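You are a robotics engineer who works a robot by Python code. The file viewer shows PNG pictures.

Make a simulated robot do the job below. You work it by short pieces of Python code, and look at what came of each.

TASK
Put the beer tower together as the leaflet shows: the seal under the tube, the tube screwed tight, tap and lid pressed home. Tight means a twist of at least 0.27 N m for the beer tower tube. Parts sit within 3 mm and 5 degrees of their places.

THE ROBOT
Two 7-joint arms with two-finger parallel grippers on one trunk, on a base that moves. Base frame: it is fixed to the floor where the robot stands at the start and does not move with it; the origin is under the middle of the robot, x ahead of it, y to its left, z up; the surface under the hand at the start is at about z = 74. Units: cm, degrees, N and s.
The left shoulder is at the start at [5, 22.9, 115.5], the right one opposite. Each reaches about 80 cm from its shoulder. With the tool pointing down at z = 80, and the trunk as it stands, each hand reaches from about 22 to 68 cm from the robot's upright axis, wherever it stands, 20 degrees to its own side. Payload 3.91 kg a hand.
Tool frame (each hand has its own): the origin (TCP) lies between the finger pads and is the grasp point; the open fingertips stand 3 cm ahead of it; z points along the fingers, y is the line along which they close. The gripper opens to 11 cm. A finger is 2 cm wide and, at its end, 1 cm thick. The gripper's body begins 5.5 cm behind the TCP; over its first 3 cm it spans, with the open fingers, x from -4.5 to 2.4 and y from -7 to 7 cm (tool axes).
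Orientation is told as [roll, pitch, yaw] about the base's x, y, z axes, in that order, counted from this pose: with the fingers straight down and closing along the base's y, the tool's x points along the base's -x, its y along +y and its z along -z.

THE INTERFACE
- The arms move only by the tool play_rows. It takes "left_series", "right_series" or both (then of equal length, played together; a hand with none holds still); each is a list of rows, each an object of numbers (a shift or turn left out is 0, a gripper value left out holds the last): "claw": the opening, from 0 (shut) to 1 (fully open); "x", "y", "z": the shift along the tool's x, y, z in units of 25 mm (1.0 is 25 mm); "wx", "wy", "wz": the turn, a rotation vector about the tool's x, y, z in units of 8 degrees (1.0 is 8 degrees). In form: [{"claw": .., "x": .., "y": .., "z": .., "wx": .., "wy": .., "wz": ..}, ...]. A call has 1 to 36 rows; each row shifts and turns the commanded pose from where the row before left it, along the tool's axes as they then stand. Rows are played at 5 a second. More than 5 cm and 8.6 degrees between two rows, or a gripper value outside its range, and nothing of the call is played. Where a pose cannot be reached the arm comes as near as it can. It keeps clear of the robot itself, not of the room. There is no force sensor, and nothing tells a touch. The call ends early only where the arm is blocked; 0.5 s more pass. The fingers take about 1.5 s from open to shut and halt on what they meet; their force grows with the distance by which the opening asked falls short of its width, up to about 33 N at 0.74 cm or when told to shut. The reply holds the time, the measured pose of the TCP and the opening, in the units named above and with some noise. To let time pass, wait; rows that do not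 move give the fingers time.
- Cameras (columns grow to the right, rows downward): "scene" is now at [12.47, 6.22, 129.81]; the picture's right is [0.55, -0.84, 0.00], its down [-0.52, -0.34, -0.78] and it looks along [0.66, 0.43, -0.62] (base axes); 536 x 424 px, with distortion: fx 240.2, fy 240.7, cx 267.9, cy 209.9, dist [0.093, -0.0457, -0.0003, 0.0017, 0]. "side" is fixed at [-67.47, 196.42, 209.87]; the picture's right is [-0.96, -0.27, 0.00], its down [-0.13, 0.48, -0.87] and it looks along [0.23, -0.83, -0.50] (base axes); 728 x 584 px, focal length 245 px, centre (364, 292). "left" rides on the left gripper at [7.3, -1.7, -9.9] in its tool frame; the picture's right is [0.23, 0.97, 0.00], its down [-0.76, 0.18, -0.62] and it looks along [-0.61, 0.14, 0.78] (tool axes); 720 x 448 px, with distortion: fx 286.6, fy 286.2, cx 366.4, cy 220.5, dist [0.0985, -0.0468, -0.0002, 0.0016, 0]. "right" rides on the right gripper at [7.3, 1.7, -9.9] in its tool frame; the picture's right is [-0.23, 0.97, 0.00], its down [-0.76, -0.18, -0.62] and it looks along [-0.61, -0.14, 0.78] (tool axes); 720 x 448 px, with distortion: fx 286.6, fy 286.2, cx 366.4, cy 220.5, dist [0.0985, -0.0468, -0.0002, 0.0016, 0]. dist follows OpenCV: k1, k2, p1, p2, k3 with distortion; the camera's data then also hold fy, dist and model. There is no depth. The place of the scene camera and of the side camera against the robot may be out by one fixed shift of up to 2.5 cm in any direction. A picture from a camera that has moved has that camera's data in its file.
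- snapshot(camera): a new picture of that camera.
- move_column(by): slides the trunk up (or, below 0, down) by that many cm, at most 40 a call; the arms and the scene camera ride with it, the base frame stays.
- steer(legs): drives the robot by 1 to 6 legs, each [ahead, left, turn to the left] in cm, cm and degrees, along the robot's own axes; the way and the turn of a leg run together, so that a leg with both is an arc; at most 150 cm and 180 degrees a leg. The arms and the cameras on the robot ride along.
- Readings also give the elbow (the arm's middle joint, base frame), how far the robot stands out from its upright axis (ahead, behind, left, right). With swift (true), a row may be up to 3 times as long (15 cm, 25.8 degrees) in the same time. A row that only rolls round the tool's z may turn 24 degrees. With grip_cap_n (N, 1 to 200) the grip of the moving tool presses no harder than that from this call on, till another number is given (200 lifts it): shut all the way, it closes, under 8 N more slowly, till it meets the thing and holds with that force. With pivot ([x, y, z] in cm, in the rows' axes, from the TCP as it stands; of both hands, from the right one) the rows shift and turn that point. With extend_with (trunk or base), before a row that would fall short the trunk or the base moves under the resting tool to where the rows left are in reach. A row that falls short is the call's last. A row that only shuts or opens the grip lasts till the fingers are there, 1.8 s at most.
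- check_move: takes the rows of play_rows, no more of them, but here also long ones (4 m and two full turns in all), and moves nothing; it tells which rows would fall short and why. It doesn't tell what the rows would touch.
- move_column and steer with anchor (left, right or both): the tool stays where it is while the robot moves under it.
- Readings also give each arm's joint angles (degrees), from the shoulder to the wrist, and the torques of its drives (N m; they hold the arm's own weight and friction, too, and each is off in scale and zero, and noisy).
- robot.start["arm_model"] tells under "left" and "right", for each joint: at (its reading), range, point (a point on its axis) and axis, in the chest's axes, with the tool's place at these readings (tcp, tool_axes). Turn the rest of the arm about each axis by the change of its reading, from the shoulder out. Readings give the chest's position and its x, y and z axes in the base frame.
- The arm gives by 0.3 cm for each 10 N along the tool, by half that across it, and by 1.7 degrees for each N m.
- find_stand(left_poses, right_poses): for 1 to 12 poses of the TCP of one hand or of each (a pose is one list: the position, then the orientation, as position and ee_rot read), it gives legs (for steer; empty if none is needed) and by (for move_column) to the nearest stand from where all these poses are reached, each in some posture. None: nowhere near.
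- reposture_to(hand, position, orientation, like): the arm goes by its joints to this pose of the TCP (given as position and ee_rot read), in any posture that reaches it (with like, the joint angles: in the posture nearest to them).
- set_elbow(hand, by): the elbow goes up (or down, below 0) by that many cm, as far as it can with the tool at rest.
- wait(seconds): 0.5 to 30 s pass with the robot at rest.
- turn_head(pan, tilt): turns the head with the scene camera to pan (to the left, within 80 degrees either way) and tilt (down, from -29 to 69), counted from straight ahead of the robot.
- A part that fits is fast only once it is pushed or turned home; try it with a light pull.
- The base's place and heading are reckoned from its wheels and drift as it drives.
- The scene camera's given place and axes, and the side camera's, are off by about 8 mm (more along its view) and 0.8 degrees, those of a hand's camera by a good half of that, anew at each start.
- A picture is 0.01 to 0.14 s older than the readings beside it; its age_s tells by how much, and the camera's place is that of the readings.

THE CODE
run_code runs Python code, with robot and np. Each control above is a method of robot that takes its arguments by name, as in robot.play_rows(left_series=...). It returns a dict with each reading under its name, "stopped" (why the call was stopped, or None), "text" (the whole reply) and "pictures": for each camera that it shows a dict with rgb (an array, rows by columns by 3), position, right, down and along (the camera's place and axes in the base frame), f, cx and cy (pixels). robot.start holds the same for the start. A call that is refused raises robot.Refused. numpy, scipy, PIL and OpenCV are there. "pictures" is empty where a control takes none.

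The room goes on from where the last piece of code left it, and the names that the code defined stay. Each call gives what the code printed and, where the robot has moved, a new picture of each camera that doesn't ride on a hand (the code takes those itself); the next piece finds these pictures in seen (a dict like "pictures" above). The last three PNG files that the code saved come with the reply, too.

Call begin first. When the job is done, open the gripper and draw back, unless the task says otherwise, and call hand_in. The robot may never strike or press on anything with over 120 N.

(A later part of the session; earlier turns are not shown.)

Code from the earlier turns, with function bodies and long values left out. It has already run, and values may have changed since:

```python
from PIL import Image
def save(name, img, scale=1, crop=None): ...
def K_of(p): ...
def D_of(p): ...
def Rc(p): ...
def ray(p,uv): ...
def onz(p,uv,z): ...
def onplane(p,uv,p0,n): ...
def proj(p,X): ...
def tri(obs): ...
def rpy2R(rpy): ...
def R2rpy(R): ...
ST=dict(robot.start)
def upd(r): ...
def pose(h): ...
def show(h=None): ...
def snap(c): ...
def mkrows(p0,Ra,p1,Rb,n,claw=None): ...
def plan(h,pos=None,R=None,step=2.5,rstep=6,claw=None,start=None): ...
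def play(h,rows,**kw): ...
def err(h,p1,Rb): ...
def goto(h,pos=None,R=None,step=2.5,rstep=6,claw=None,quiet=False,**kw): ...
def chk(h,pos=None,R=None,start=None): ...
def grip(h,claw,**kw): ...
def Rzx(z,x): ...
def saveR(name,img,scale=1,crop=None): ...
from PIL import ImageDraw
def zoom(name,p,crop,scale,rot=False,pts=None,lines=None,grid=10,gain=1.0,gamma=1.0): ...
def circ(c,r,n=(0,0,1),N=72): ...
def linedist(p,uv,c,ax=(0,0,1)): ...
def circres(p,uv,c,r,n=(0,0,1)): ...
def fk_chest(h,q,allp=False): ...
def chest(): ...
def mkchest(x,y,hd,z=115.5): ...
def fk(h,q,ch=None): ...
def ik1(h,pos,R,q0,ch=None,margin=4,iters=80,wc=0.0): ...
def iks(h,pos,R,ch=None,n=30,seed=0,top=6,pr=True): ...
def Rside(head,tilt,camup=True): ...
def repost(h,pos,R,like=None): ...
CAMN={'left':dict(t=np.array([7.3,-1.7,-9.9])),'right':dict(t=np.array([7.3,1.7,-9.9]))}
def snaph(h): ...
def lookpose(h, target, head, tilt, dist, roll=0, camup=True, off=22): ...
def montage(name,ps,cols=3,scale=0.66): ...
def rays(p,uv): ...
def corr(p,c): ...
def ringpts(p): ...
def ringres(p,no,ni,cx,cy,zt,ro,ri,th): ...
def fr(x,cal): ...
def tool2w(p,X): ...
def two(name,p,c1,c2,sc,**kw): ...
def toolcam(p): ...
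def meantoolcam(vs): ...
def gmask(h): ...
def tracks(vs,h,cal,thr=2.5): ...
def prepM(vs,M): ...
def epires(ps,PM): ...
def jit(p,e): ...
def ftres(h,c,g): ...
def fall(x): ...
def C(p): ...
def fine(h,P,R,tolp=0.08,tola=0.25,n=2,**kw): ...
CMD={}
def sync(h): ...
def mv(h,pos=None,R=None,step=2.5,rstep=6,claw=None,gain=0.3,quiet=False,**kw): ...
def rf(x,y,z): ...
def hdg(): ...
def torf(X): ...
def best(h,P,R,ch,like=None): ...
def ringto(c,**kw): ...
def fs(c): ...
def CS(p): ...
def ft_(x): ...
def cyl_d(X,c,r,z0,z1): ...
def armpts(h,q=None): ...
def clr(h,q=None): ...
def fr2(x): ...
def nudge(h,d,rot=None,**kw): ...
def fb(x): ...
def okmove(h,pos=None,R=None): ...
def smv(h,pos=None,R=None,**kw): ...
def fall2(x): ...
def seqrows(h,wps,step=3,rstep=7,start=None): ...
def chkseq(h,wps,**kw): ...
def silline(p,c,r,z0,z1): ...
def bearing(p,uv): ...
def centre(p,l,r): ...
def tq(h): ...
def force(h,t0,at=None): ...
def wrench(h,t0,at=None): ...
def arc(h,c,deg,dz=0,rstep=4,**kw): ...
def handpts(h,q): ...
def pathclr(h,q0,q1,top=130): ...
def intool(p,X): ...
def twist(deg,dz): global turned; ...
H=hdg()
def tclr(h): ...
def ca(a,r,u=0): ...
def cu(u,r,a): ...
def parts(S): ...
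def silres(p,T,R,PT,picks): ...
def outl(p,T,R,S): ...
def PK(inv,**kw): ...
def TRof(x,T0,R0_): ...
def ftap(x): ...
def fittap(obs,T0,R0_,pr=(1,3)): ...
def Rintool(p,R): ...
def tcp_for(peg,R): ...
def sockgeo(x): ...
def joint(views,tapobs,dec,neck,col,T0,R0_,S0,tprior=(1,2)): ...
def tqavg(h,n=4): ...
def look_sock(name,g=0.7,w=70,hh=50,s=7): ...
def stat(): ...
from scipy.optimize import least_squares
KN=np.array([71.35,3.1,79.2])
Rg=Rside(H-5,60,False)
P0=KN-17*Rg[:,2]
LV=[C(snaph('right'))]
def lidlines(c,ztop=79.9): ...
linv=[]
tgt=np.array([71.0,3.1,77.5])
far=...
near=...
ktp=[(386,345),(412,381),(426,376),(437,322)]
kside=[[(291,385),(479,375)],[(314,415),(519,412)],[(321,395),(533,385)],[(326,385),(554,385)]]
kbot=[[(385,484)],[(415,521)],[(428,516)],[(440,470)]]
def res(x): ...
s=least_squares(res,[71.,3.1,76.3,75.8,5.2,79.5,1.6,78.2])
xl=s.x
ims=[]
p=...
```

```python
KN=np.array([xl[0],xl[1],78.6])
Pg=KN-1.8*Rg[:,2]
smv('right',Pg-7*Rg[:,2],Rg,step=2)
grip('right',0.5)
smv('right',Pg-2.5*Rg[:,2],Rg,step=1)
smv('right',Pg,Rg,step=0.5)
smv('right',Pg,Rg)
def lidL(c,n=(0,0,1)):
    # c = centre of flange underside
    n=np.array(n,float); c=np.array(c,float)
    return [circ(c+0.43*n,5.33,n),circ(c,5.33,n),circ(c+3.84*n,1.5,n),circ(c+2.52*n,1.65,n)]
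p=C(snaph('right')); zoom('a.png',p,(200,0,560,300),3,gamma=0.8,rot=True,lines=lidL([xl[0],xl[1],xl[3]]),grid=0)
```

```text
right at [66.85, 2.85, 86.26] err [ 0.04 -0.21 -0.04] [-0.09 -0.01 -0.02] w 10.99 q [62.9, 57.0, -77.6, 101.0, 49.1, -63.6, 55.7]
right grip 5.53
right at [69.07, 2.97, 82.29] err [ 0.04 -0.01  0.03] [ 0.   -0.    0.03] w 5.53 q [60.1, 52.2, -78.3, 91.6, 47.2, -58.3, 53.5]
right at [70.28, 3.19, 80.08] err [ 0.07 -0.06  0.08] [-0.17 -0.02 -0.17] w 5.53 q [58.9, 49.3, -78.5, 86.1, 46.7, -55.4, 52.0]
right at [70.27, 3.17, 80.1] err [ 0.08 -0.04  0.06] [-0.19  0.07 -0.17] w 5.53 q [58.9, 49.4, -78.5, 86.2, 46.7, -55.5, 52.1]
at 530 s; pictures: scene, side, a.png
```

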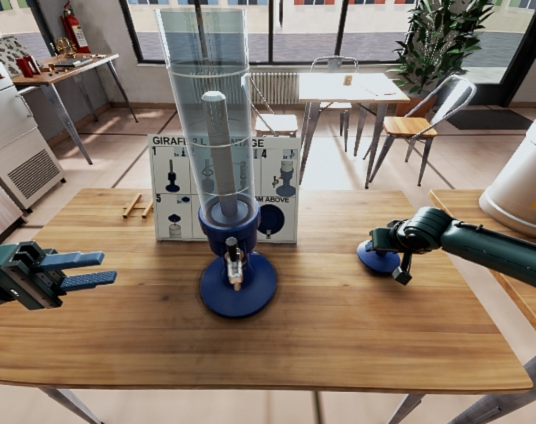

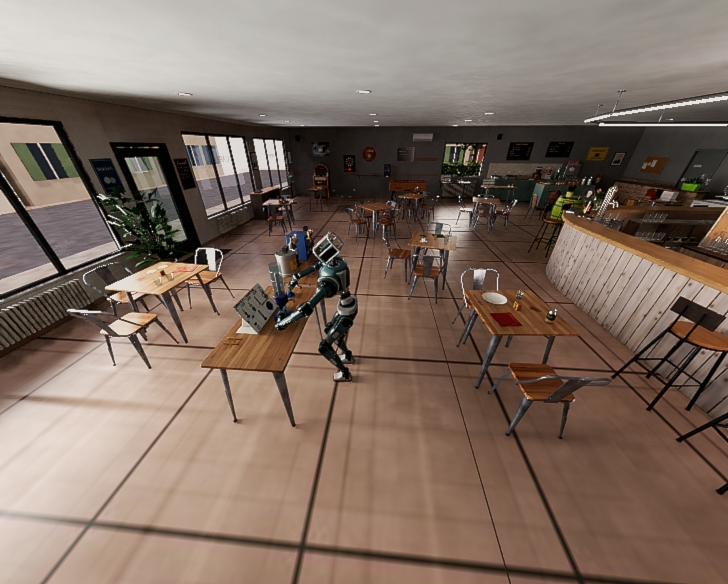

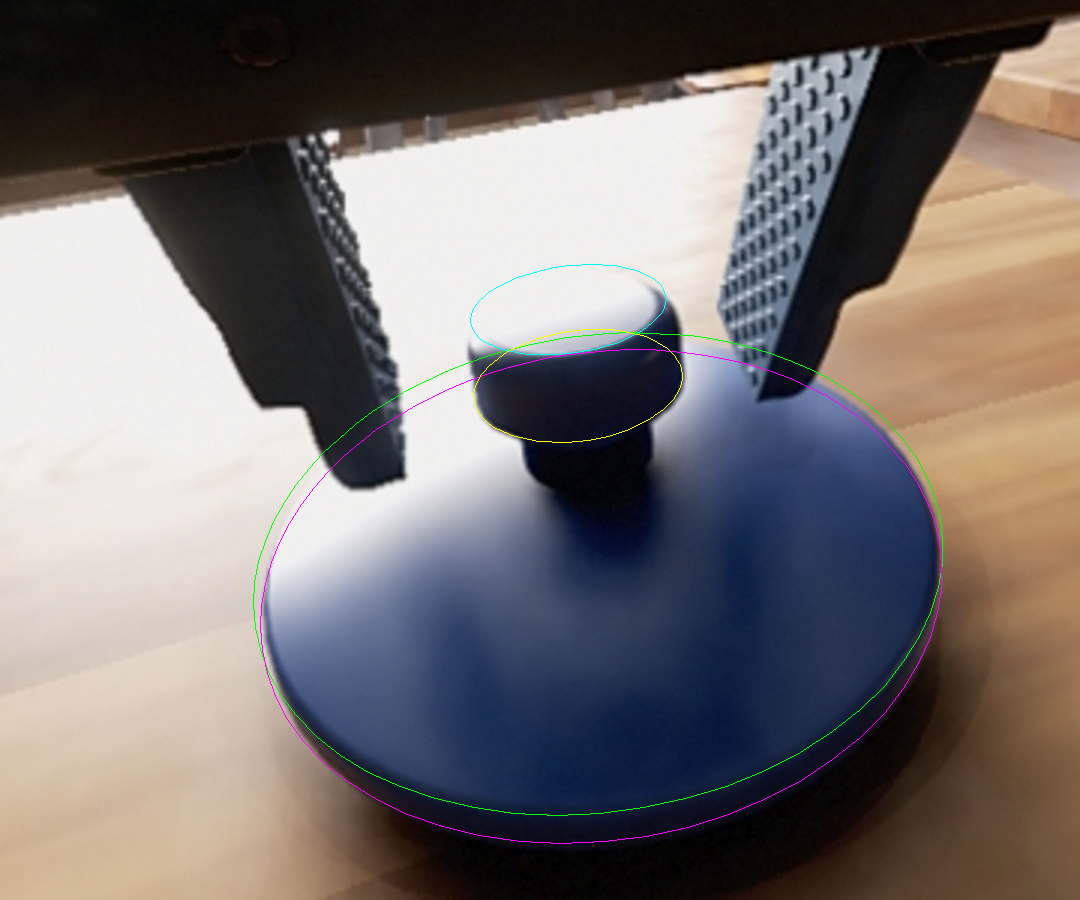

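```python
tp,tR=p['tp'],p['tR']; w=ST['right_grip_width']/2
pads=[tp+np.array([[1,s*w,-2],[1,s*w,3],[-1,s*w,3],[-1,s*w,-2]])@tR.T for s in (1,-1)]
con=[np.array([[KN[0],KN[1],z] for z in (77.95,79.1)])+s*w*tR[:,1] for s in (1,-1)]
zoom('a.png',p,(250,80,520,260),4,gamma=0.7,rot=True,lines=pads+con,grid=0)
```

```text
at 530 s; pictures: a.png
```

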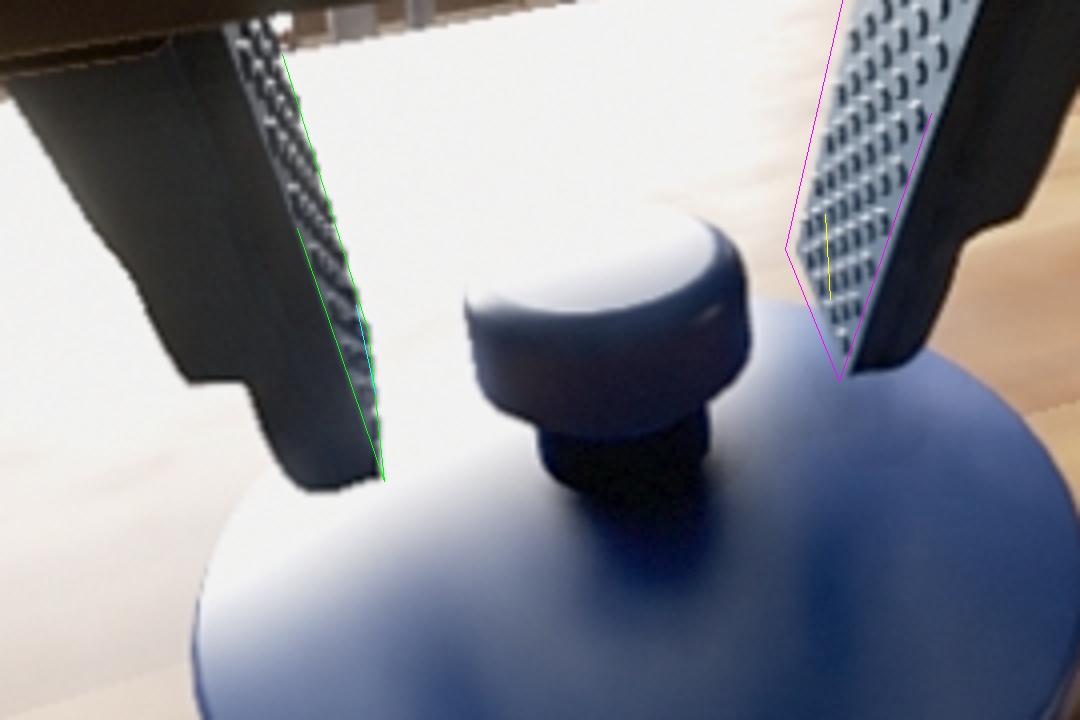

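```python
nudge('right',0.12*Rg[:,2],quiet=True)
grip('right',0,grip_cap_n=200)
upd(robot.wait(seconds=0.5))
pg=C(snaph('right')); 
tp,tR=pg['tp'],pg['tR']
LIDT=tR.T@(np.array([xl[0],xl[1],xl[3]])-tp); LIDN=tR.T@np.array([0,0,1.]); print(LIDT,LIDN)
zoom('a.png',pg,(200,0,560,300),3,gamma=0.8,rot=True,lines=lidL(tp+tR@LIDT,tR@LIDN),grid=0)
nudge('right',[0,0,2],step=0.6); nudge('right',[0,0,10],step=2)
upd(robot.wait(seconds=0.5))
p=C(snaph('right')); tp,tR=p['tp'],p['tR']
zoom('b.png',p,(200,0,560,300),3,gamma=0.8,rot=True,lines=lidL(tp+tR@LIDT,tR@LIDN),grid=0)
```

```text
right grip 3.26
[1.61 0.03 4.47] [-0.5   0.   -0.87]
right at [70.31, 3.21, 82.07] err [ 0.08 -0.06 -0.03] [-0.03 -0.03 -0.07] w 3.26 q [60.2, 50.3, -77.6, 88.0, 48.0, -57.8, 51.4]
right at [70.44, 3.23, 92.01] err [-0.05 -0.08  0.03] [-0.12 -0.05 -0.12] w 3.26 q [69.8, 53.9, -74.4, 95.2, 56.2, -69.2, 48.6]
at 535 s; pictures: scene, side, a.png, b.png
```

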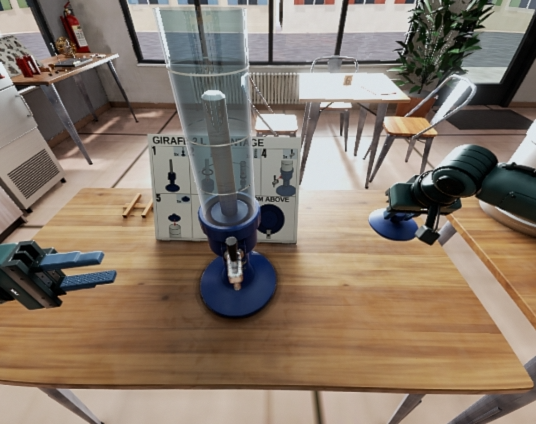

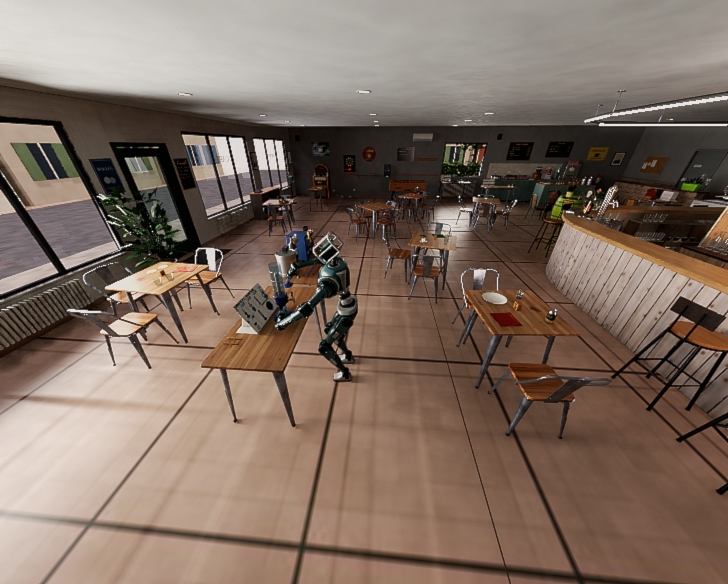

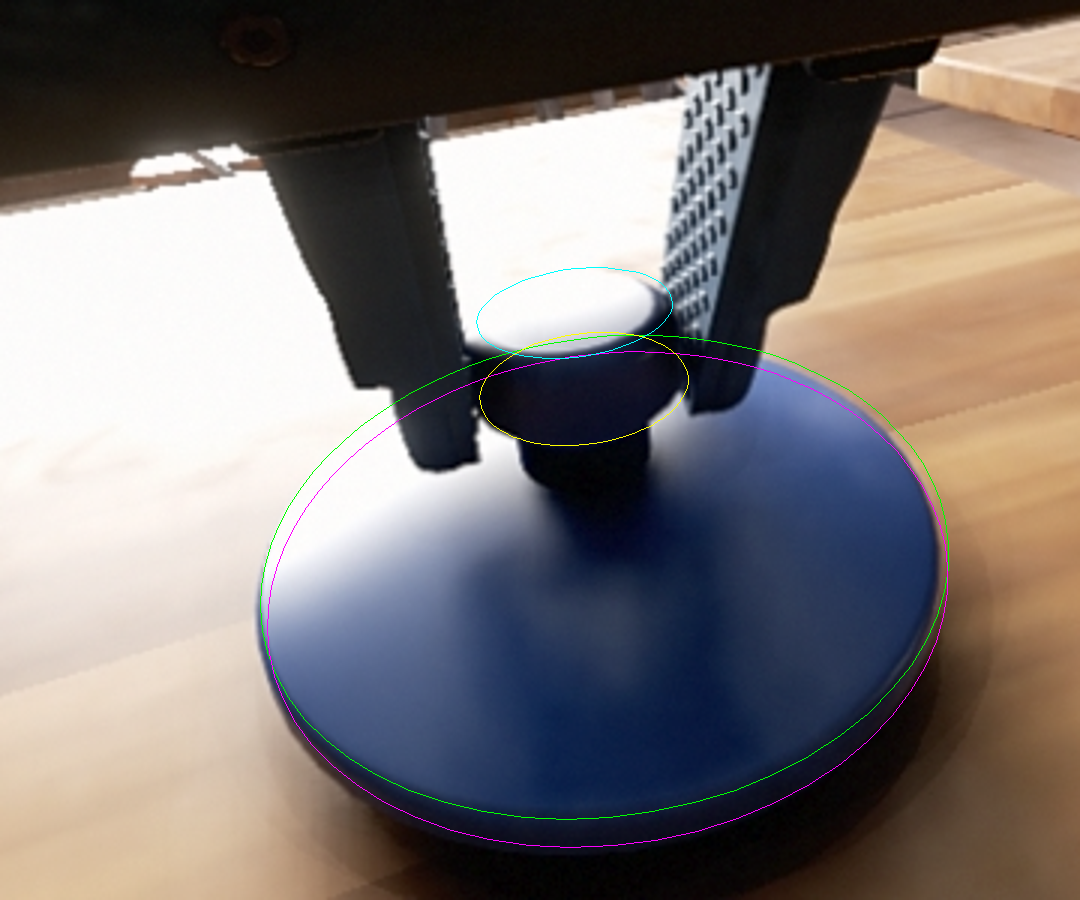

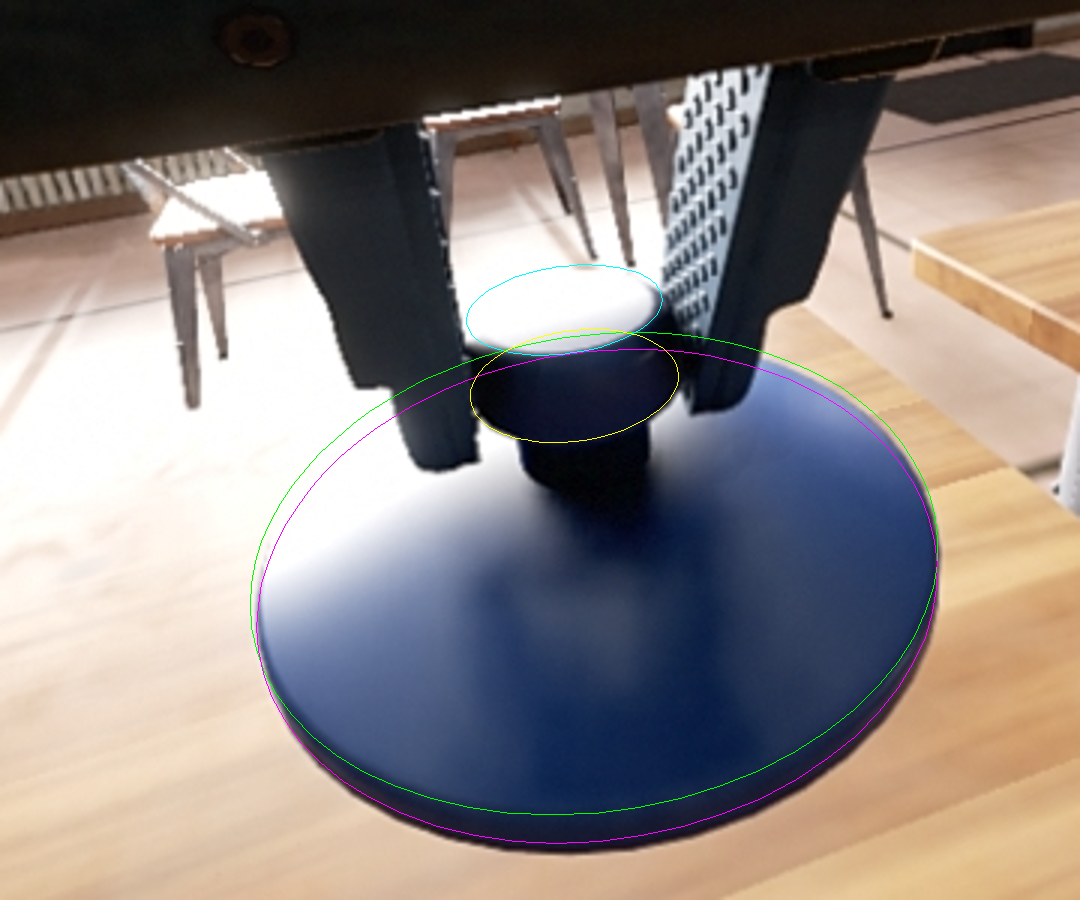

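```python
smv('right',rf(50,-26,104),Rside(H+5,60,False),step=2)
r=upd(robot.move_column(by=12)); sync('left'); sync('right'); show('right'); show('left')
r=upd(robot.turn_head(pan=5,tilt=22))
Rp=Rside(H+30,60,False)
RIM=np.array([55.45,38.3,127.1])
Ph=RIM+[0,0,5.5]-Rp@LIDT
print(Ph)
chkseq('right',[(rf(47,-18,Ph[2]),Rside(H+15,60,False)),(Ph,Rp),(Ph-[0,0,6.5],Rp)])
```

```text
right at [61.92, 5.46, 103.89] err [0.11 0.05 0.11] [ 0.11 -0.07  0.08] w 3.26 q [80.8, 60.5, -68.4, 115.2, 69.3, -84.1, 47.4]
right [62.12, 5.42, 115.81] [-0.1, -29.8, 17.9] w 3.26 q [80.2, 60.6, -68.6, 115.2, 68.8, -83.5, 47.5] el [39.62, -23.54, 125.37]
t 539.1 base [7.47, 19.32, 12.7] chest [7.55, 19.39, 127.32] stopped None
left [39.47, 56.22, 107.68] [-89.9, 0.1, 22.1] w 3.9 q [93.9, 76.5, -132.9, 94.1, -164.4, -69.2, -42.2] el [8.86, 74.03, 126.45]
t 539.1 base [7.47, 19.32, 12.7] chest [7.55, 19.39, 127.32] stopped None
[ 54.86  37.7  137.28]
14 every row is in reach
at 540 s; pictures: scene, side
```

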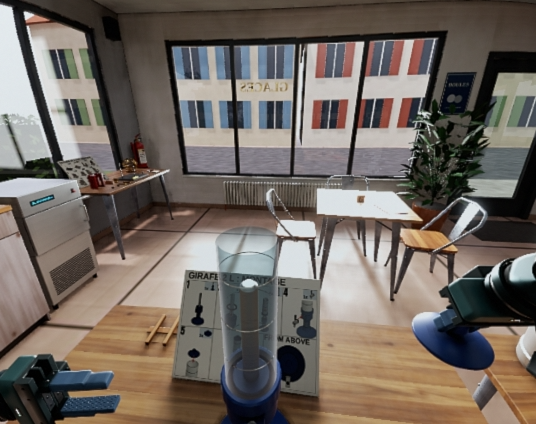

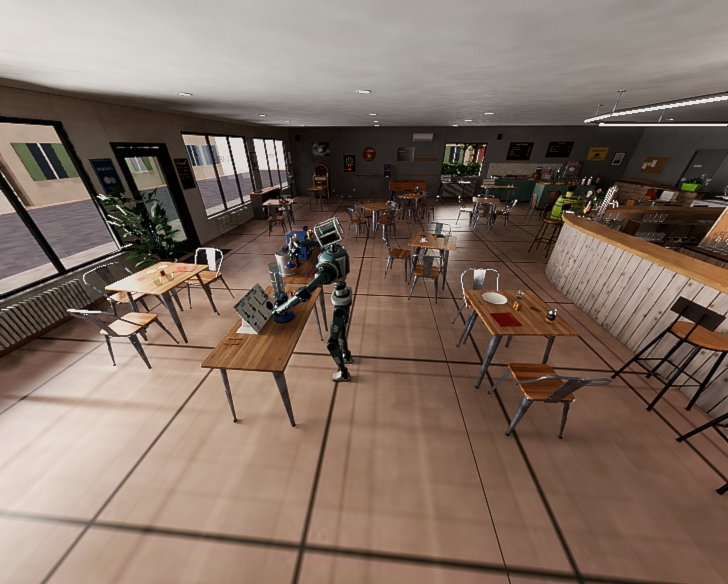

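```python
smv('right',rf(47,-20,Ph[2]),Rside(H+15,60,False),step=2)
LVP=[]
for hd_,roll in [(-75,90),(-50,90),(-25,90),(-10,90)]:
    Pv,Rv=lookpose('left',RIM+[0,0,1.5],hd_,0,24,roll=roll,off=24)
    cam=Pv+Rv@CAMN['left']['t']; d=RIM-cam
    print(hd_,np.round(Pv,1),np.round(torf(Pv),1),'cam',np.round(cam,1),'view hdg',np.degrees(np.arctan2(d[1],d[0])).round(), 'tip dist',np.linalg.norm((Pv+3*Rv[:,2]-RIM)[:2]).round(1))
    chkseq('left',[(Pv,Rv)]); LVP.append((Pv,Rv))
```

```text
right at [57.62, 10.51, 137.51] err [ 0.21 -0.   -0.23] [ 0.23  0.12 -0.12] w 3.26 q [110.2, 45.4, -64.3, 100.3, 91.4, -104.1, 41.1]
-75 [ 50.   49.2 129.1] [ 48.1  19.5 129.1] cam [ 40.4  56.9 130.8] view hdg -51.0 tip dist 9.3
6 every row is in reach
-50 [ 45.9  45.9 129.1] [ 43.4  17.2 129.1] cam [ 34.   48.8 130.8] view hdg -26.0 tip dist 9.3
6 every row is in reach
-25 [ 43.6  41.1 129.1] [ 40.1  13.1 129.1] cam [ 31.6  38.7 130.8] view hdg -1.0 tip dist 9.3
6 left hand would fall short: row 6 (row 6: joint 4 at its end (1 is at the shoulder); short by 4.5 cm and 7.0 degrees; the last pose is in reach with the trunk moved by -10.0 cm; with extend_with the robot looks for a place from which the rows are in reach)
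-10 [ 43.3  38.  129.1] [ 39.   10.1 129.1] cam [ 32.3  32.5 130.8] view hdg 14.0 tip dist 9.3
8 left hand would fall short: row 6, 7, 8 (row 6: joint 4 at its end (1 is at the shoulder); short by 3.4 cm and 7.0 degrees; the last pose is in reach with the trunk moved by -15.0 cm; with extend_with the robot looks for a place from which the rows are in reach)
at 543 s; pictures: scene, side
```

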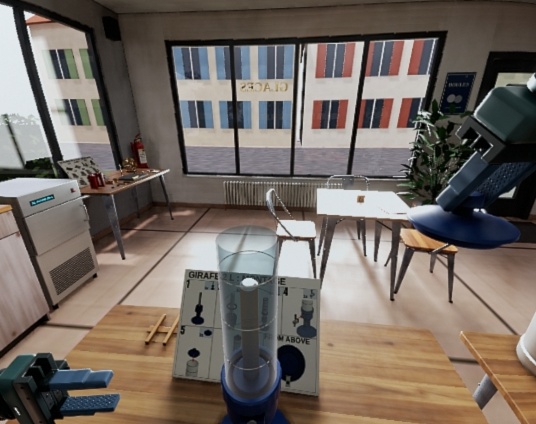

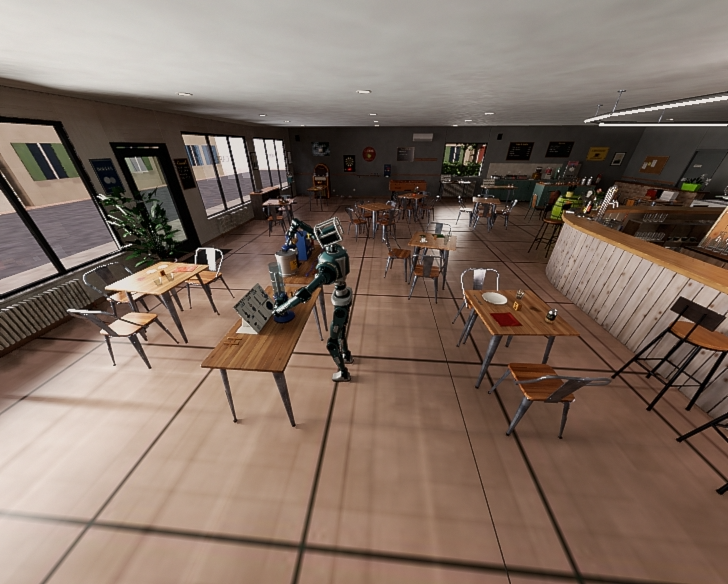

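```python
grip('left',1.0)
LVP=[]
for hd_ in [-92,-55]:
    Pv,Rv=lookpose('left',RIM+[0,0,0.3],hd_,0,25,roll=90,off=24); LVP.append((Pv,Rv)); print(np.round(Pv,1))
Pv,Rv=LVP[0]
mid=np.array([CMD['left'][0][0]+6,CMD['left'][0][1],Pv[2]])
if chkseq('left',[(mid,Rv),(Pv,Rv)]):
    smv('left',mid,Rv,step=2); smv('left',Pv,Rv,step=1.5)
upd(robot.wait(seconds=0.5))
pl=C(snaph('left')); zoom('a.png',pl,(200,20,520,250),4,lines=[circ(RIM,4.97)],grid=20)
```

```text
left grip 10.97
[ 53.1  51.2 127.9]
[ 45.8  47.2 127.9]
8 every row is in reach
left at [45.38, 56.27, 128.0] err [ 0.09 -0.05 -0.06] [ 0.1 -0.   0.3] w 10.97 q [118.3, 58.3, -133.9, 75.7, -162.1, -95.8, -14.5]
left at [53.05, 51.26, 128.03] err [ 0.02 -0.02 -0.09] [ 0.2   0.09 -0.3 ] w 10.97 q [110.3, 44.0, -129.0, 63.8, -156.2, -93.1, -14.7]
at 549 s; pictures: scene, side, a.png
```

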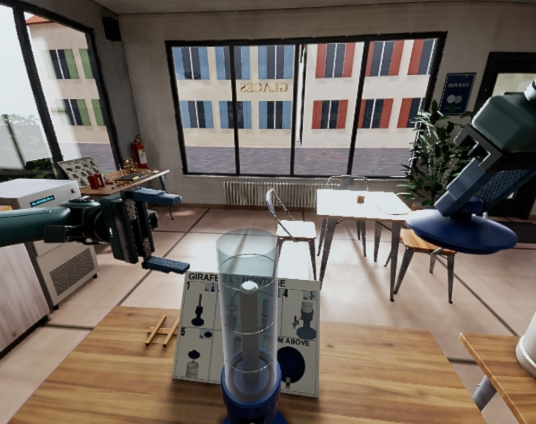

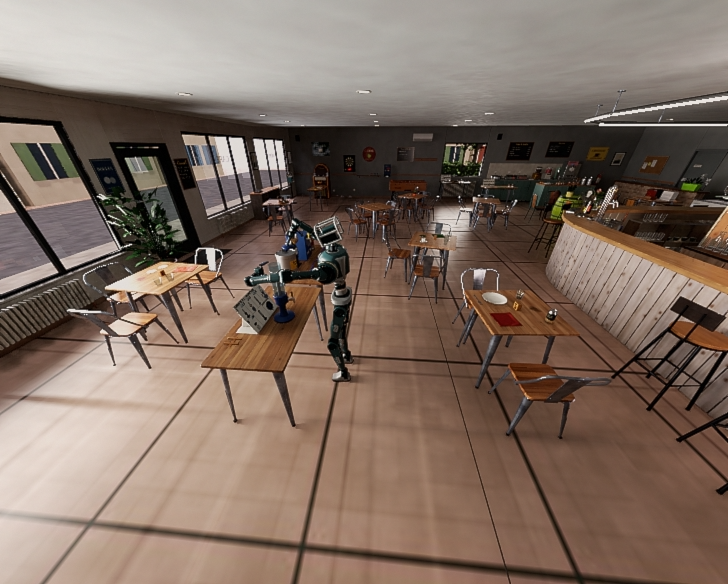

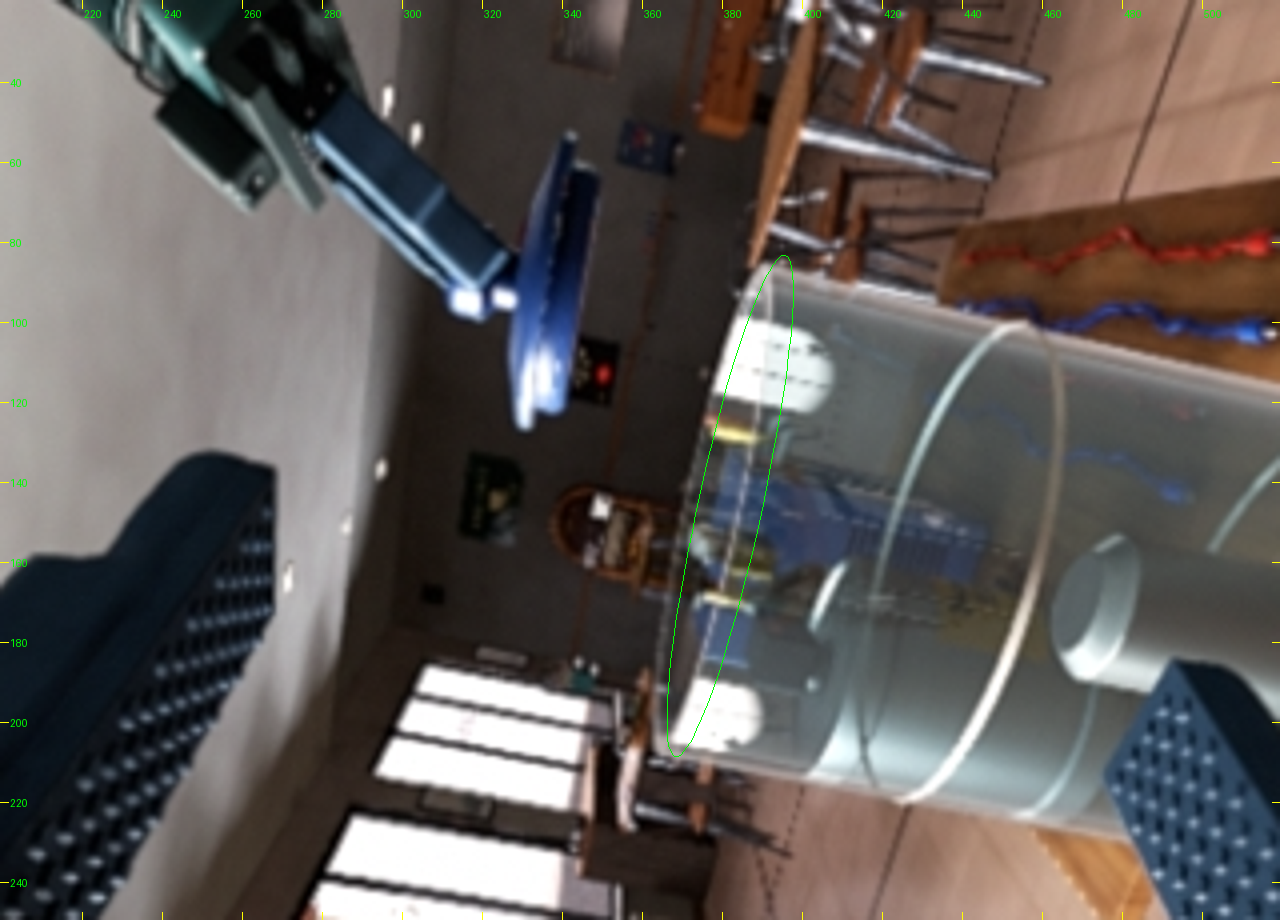

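```python
import cv2
def rect(name,p,c,W=8,Hh=5,s=60,lines=None,gamma=0.8,grid=True):
    # warp onto the vertical plane through c that faces the camera; 1 cm = s px
    c=np.array(c,float); d=c-p['position']; d[2]=0; d/=np.linalg.norm(d); rt=np.array([d[1],-d[0],0])
    xs=(np.arange(2*W*s)+0.5)/s-W; zs=Hh-(np.arange(2*Hh*s)+0.5)/s
    X,Z=np.meshgrid(xs[::4],zs[::4]); P=c+X.reshape(-1,1)*rt+Z.reshape(-1,1)*np.array([0,0,1.])
    X,Z=np.meshgrid(xs,zs); P=c+X.reshape(-1,1)*rt+Z.reshape(-1,1)*np.array([0,0,1.])
    uv=proj(p,P).reshape(len(zs),len(xs),2).astype(np.float32)
    img=cv2.remap(p['rgb'],uv[...,0],uv[...,1],cv2.INTER_CUBIC); img=(255*(img/255.)**gamma).astype(np.uint8)
    im=Image.fromarray(img); dr=ImageDraw.Draw(im)
    if grid:
        for x in range(-W+1,W): a=(x+W)*s; dr.line([(a,0),(a,10)],fill=(255,255,0)); dr.line([(a,im.height-10),(a,im.height)],fill=(255,255,0)); dr.text((a+2,10),str(x),fill=(0,255,0))
        for z in range(-Hh+1,Hh): b=(Hh-z)*s; dr.line([(0,b),(10,b)],fill=(255,255,0)); dr.text((12,b-5),str(z),fill=(0,255,0))
    cols=[(0,255,0),(255,0,255),(0,255,255),(255,255,0),(255,80,80)]
    for i,L in enumerate(lines or []):
        o=p['position']; V=L-o; t=((c-o)@d)/(V@d); Q=o+V*t[:,None]-c
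        dr.line([((q@rt+W)*s,(Hh-q[2])*s) for q in Q],fill=cols[i%5])
    im.save(name)
    def inv(a,b): return tuple(proj(p,c+(a/s-W)*rt+(Hh-b/s)*np.array([0,0,1.]))[0])
    return inv,rt,d
RIM=np.array([55.45,38.3,127.35])
Ph=RIM+[0,0,5.5]-Rp@LIDT
smv('right',Ph,Rp,step=2)
smv('right',Ph-[0,0,2],Rp,step=0.8)
upd(robot.wait(seconds=0.5))
pl=C(snaph('left')); ps=CS(snap('scene'))
iL,rtL,dL=rect('a.png',pl,RIM+[0,0,1.5]); iS,rtS,dS=rect('b.png',ps,RIM+[0,0,1.5]); print(rtL,rtS)
```

```text
right at [54.73, 37.78, 137.54] err [ 0.13 -0.08 -0.01] [-0.15  0.41 -0.27] w 3.26 q [112.8, 3.6, -70.5, 71.4, 85.7, -93.4, 39.8]
right at [54.89, 37.71, 135.6] err [-0.03 -0.01 -0.07] [ 0.07 -0.07 -0.27] w 3.26 q [110.6, 4.7, -71.1, 74.3, 84.7, -92.4, 41.3]
[-0.93 -0.37  0.  ] [ 0.41 -0.91  0.  ]
at 554 s; pictures: scene, side, a.png, b.png
```

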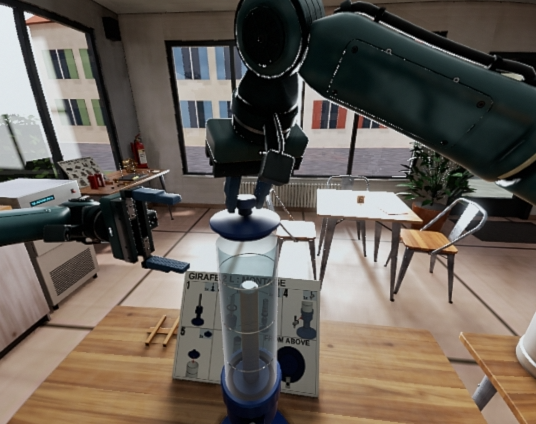

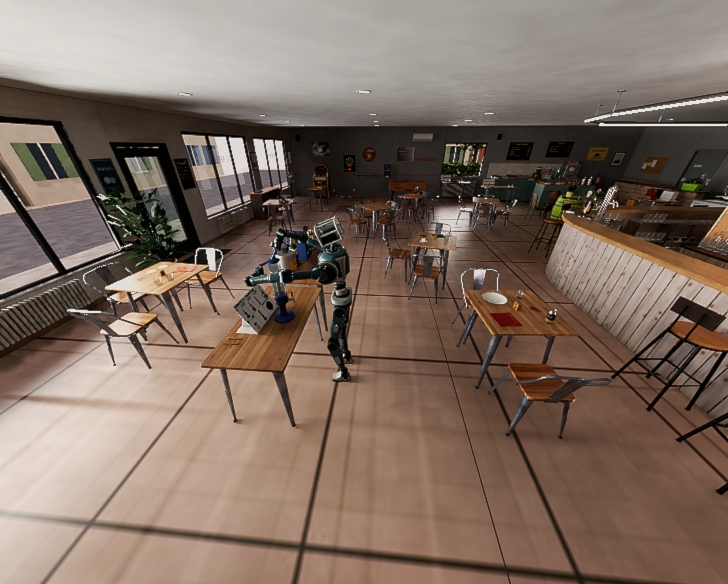

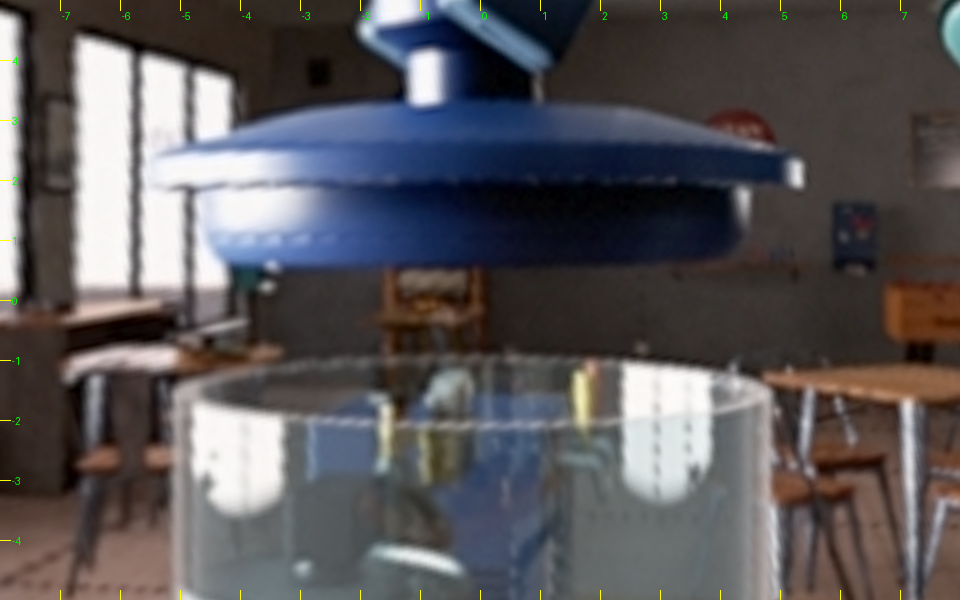

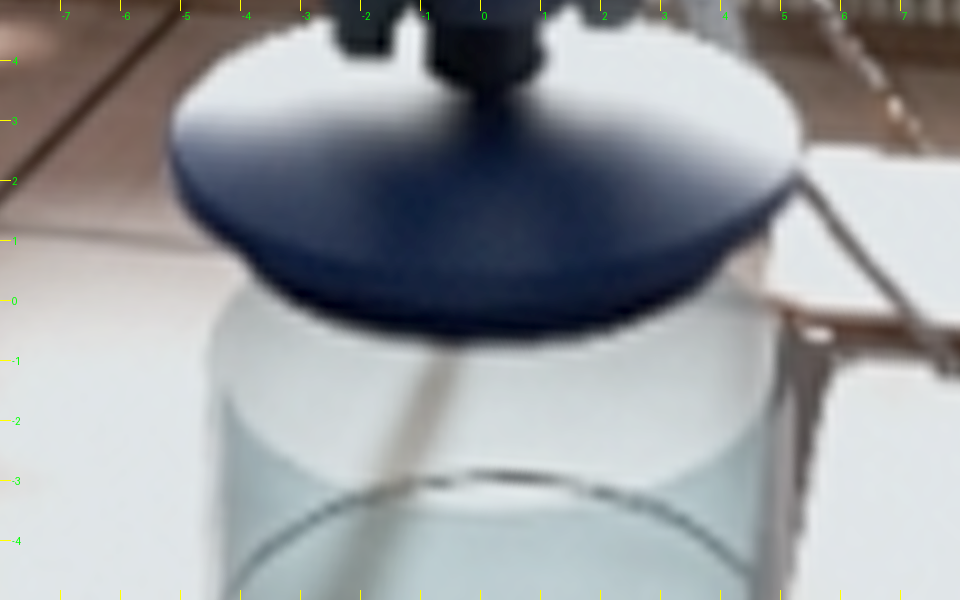

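```python
nudge('right',0.23*rtS-0.05*rtL+[0,0,-1.0],quiet=True)
Pm,Rm=lookpose('left',RIM+[0,0,0.3],-72,0,25,roll=90,off=24)
smv('left',Pm,Rm,step=1.5)
Pv,Rv=lookpose('left',RIM+[0,0,0.3],-45,0,24,roll=90,off=24)
if not smv('left',Pv,Rv,step=1.5): smv('left',*LVP[1],step=1.5)
upd(robot.wait(seconds=0.5))
pl=C(snaph('left')); ps=CS(snap('scene'))
iL2,rtL2,dL2=rect('a.png',pl,RIM+[0,0,1.5]); iS,rtS,dS=rect('b.png',ps,RIM+[0,0,1.5]); print(rtL2,rtS); show('right')
```

```text
left at [48.66, 49.71, 128.27] err [ 0.13 -0.07 -0.08] [ 0.19  0.06 -0.1 ] w 10.97 q [124.9, 63.7, -135.0, 96.9, -157.9, -60.5, -16.7]
left at [45.33, 45.08, 128.05] err [-0.03 -0.05  0.05] [-0.21 -0.07 -0.2 ] w 10.97 q [128.5, 80.8, -130.1, 130.5, -151.1, -11.5, -26.3]
[-0.36 -0.93  0.  ] [ 0.41 -0.91  0.  ]
right [54.94, 37.43, 134.62] [0.0, -29.9, 43.3] w 3.26 q [109.4, 5.5, -71.5, 76.3, 84.0, -91.8, 42.0] el [46.05, 3.66, 138.72]
t 558.5 base [7.47, 19.32, 12.7] chest [7.46, 19.46, 127.74] stopped None
at 558 s; pictures: scene, side, a.png, b.png
```

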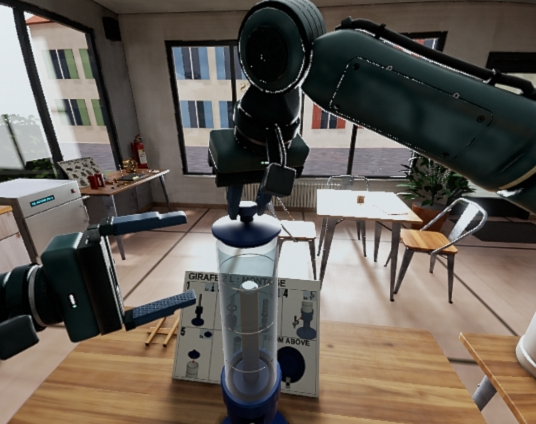

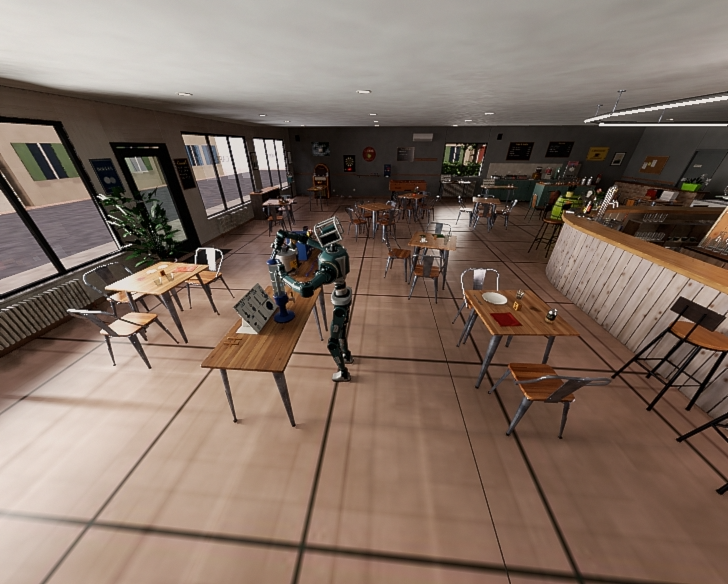

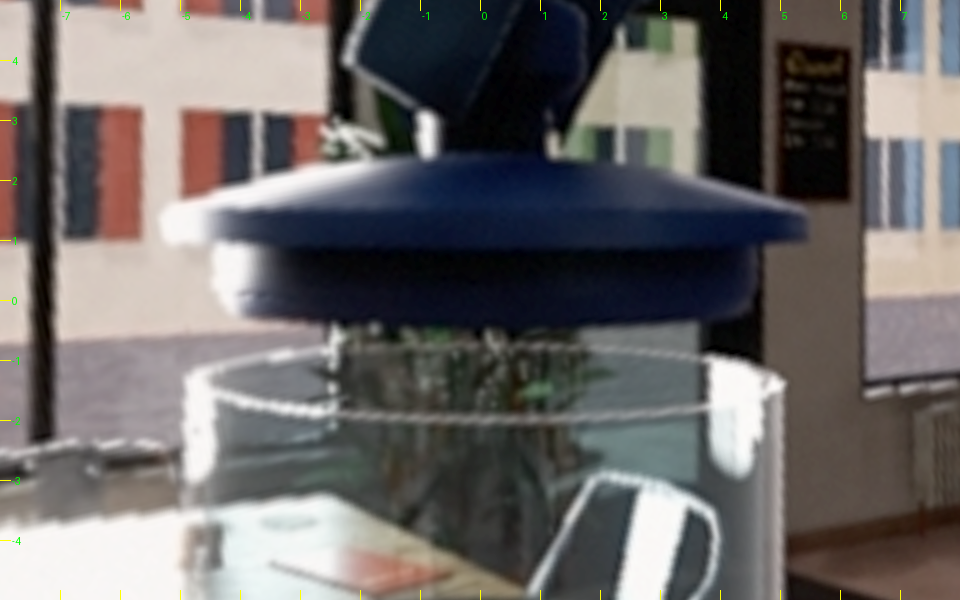

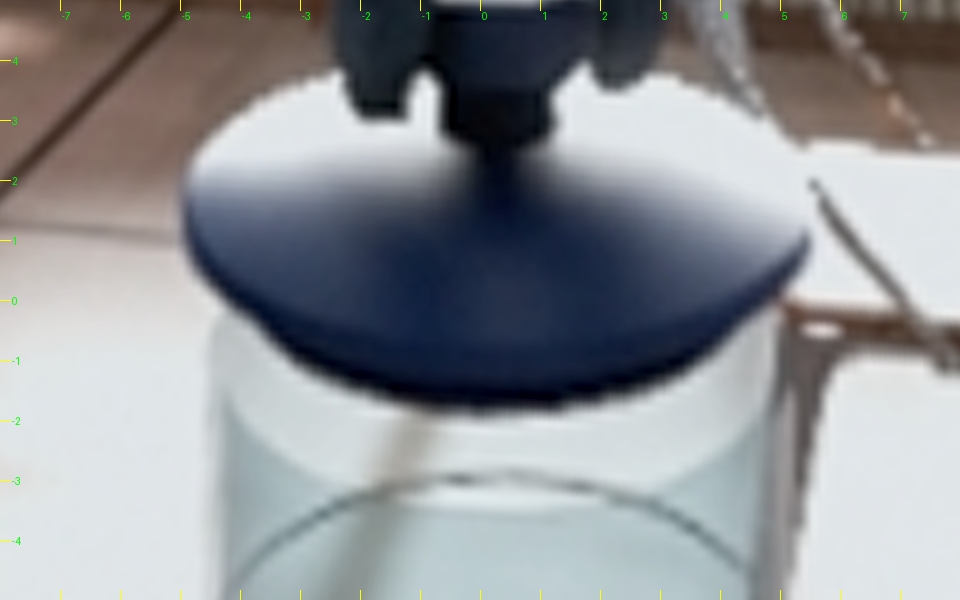

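```python
nudge('right',0.03*rtS+[0,0,-0.7],quiet=True)
tr0=tqavg('right',4)
def statR():
    e,a=err('right',*CMD['right']); F=force('right',tr0)
    print('cmd z %.2f'%CMD['right'][0][2],'at',pose('right')[0],'err',e,a,'F',F); return F
statR()
for i in range(7):
    nudge('right',[0,0,-0.25],quiet=True); F=statR()
    if np.linalg.norm(F)>5: break
pl=C(snaph('left')); rect('a.png',pl,RIM+[0,0,1.5])
```

```text
cmd z 133.85 at [ 54.83  37.54 133.99] err [ 0.19 -0.05 -0.14] [ 0.05 -0.05 -0.19] F [-0.17 -0.09  0.  ]
cmd z 133.60 at [ 54.85  37.46 133.71] err [ 0.17  0.03 -0.11] [ 0.05 -0.05 -0.19] F [-0.68 -0.83  0.22]
cmd z 133.35 at [ 54.87  37.52 133.43] err [ 0.15 -0.03 -0.08] [ 0.05 -0.05 -0.19] F [-0.5  -0.36  0.01]
cmd z 133.10 at [ 54.85  37.42 133.26] err [ 0.17  0.07 -0.16] [ 0.05 -0.05 -0.19] F [-0.26 -0.57  0.29]
cmd z 132.85 at [ 54.92  37.45 132.99] err [ 0.1   0.04 -0.14] [ 0.05 -0.05 -0.19] F [-0.66 -1.02  0.16]
cmd z 132.60 at [ 54.9   37.58 132.73] err [ 0.12 -0.09 -0.13] [ 0.05 -0.05 -0.19] F [-0.67 -0.61 -0.06]
cmd z 132.35 at [ 55.    37.63 132.44] err [ 0.02 -0.14 -0.09] [ 0.05 -0.05 -0.19] F [-0.45 -0.32 -0.65]
cmd z 132.10 at [ 55.02  37.47 132.25] err [-0.    0.02 -0.15] [-0.09  0.09 -0.19] F [0.39 0.55 2.21]
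at 565 s; pictures: scene, side, a.png
```

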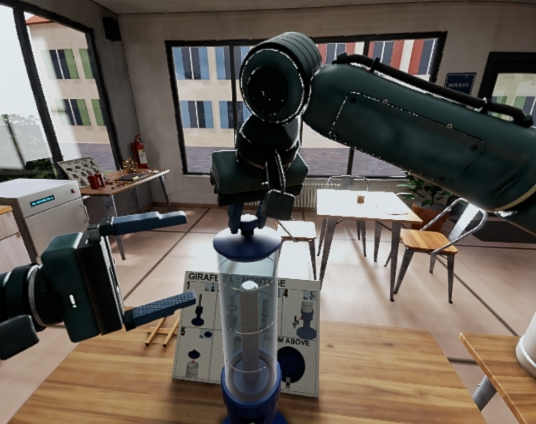

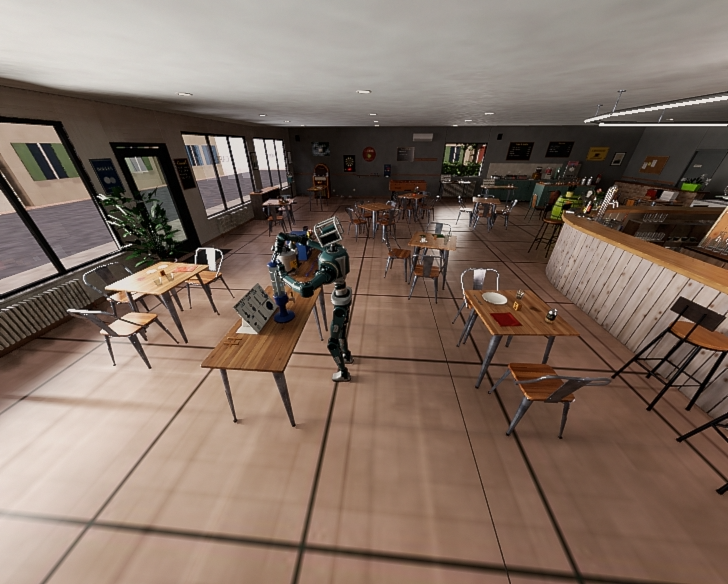

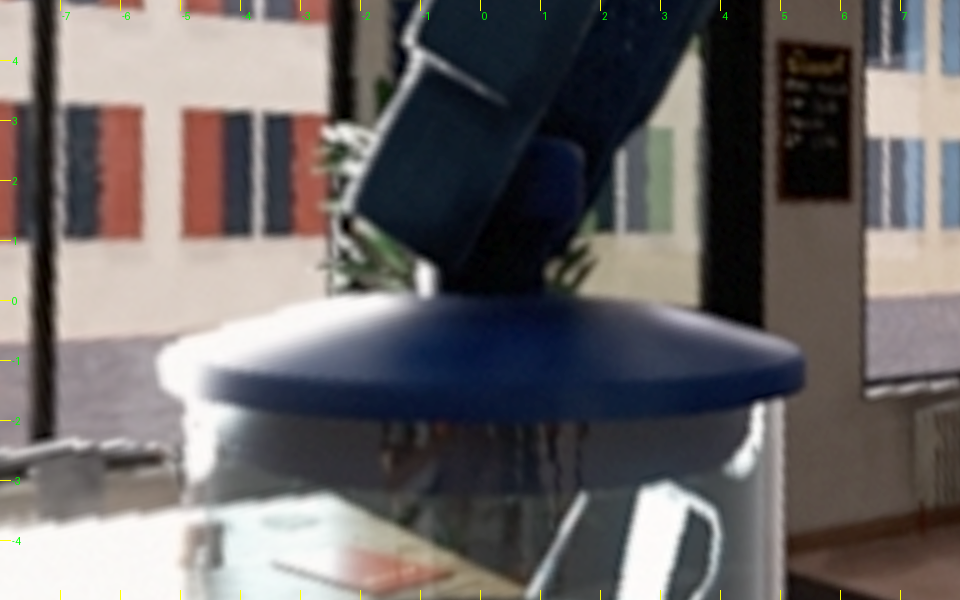

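```python
for i in range(9):
    nudge('right',[0,0,-0.15],quiet=True); F=statR()
    if F[2]>26 or np.linalg.norm(F[:2])>10: break
tqavg('right',2); statR()
pl=C(snaph('left')); rect('a.png',pl,RIM+[0,0,1.5])
```

```text
cmd z 131.95 at [ 55.02  37.47 132.24] err [-0.    0.02 -0.29] [-0.03  0.15 -0.14] F [ 0.04 -0.1   5.16]
cmd z 131.80 at [ 55.    37.49 132.33] err [ 0.02 -0.   -0.53] [-0.36  0.25 -0.34] F [0.85 1.43 9.  ]
cmd z 131.65 at [ 55.    37.49 132.33] err [ 0.02 -0.   -0.68] [-0.43  0.33 -0.34] F [ 1.53  1.81 10.82]
cmd z 131.50 at [ 54.99  37.48 132.32] err [ 0.03  0.01 -0.82] [-0.56  0.47 -0.34] F [ 2.79  3.39 13.52]
cmd z 131.35 at [ 54.98  37.48 132.32] err [ 0.04  0.01 -0.97] [-0.63  0.55 -0.24] F [ 2.24  3.24 16.09]
cmd z 131.20 at [ 54.98  37.48 132.31] err [ 0.04  0.01 -1.11] [-0.77  0.69 -0.24] F [ 2.42  4.38 17.38]
cmd z 131.05 at [ 54.96  37.51 132.32] err [ 0.06 -0.02 -1.27] [-0.97  0.91 -0.24] F [ 3.7   8.11 21.12]
cmd z 130.90 at [ 54.95  37.51 132.31] err [ 0.07 -0.02 -1.41] [-1.04  0.98 -0.24] F [ 3.71  7.77 22.71]
cmd z 130.75 at [ 54.95  37.5  132.31] err [ 0.07 -0.01 -1.56] [-1.11  1.06 -0.24] F [ 3.55  8.43 25.32]
cmd z 130.75 at [ 54.95  37.5  132.31] err [ 0.07 -0.01 -1.56] [-1.18  1.13 -0.24] F [ 3.79  8.73 24.95]
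at 569 s; pictures: scene, side, a.png
```

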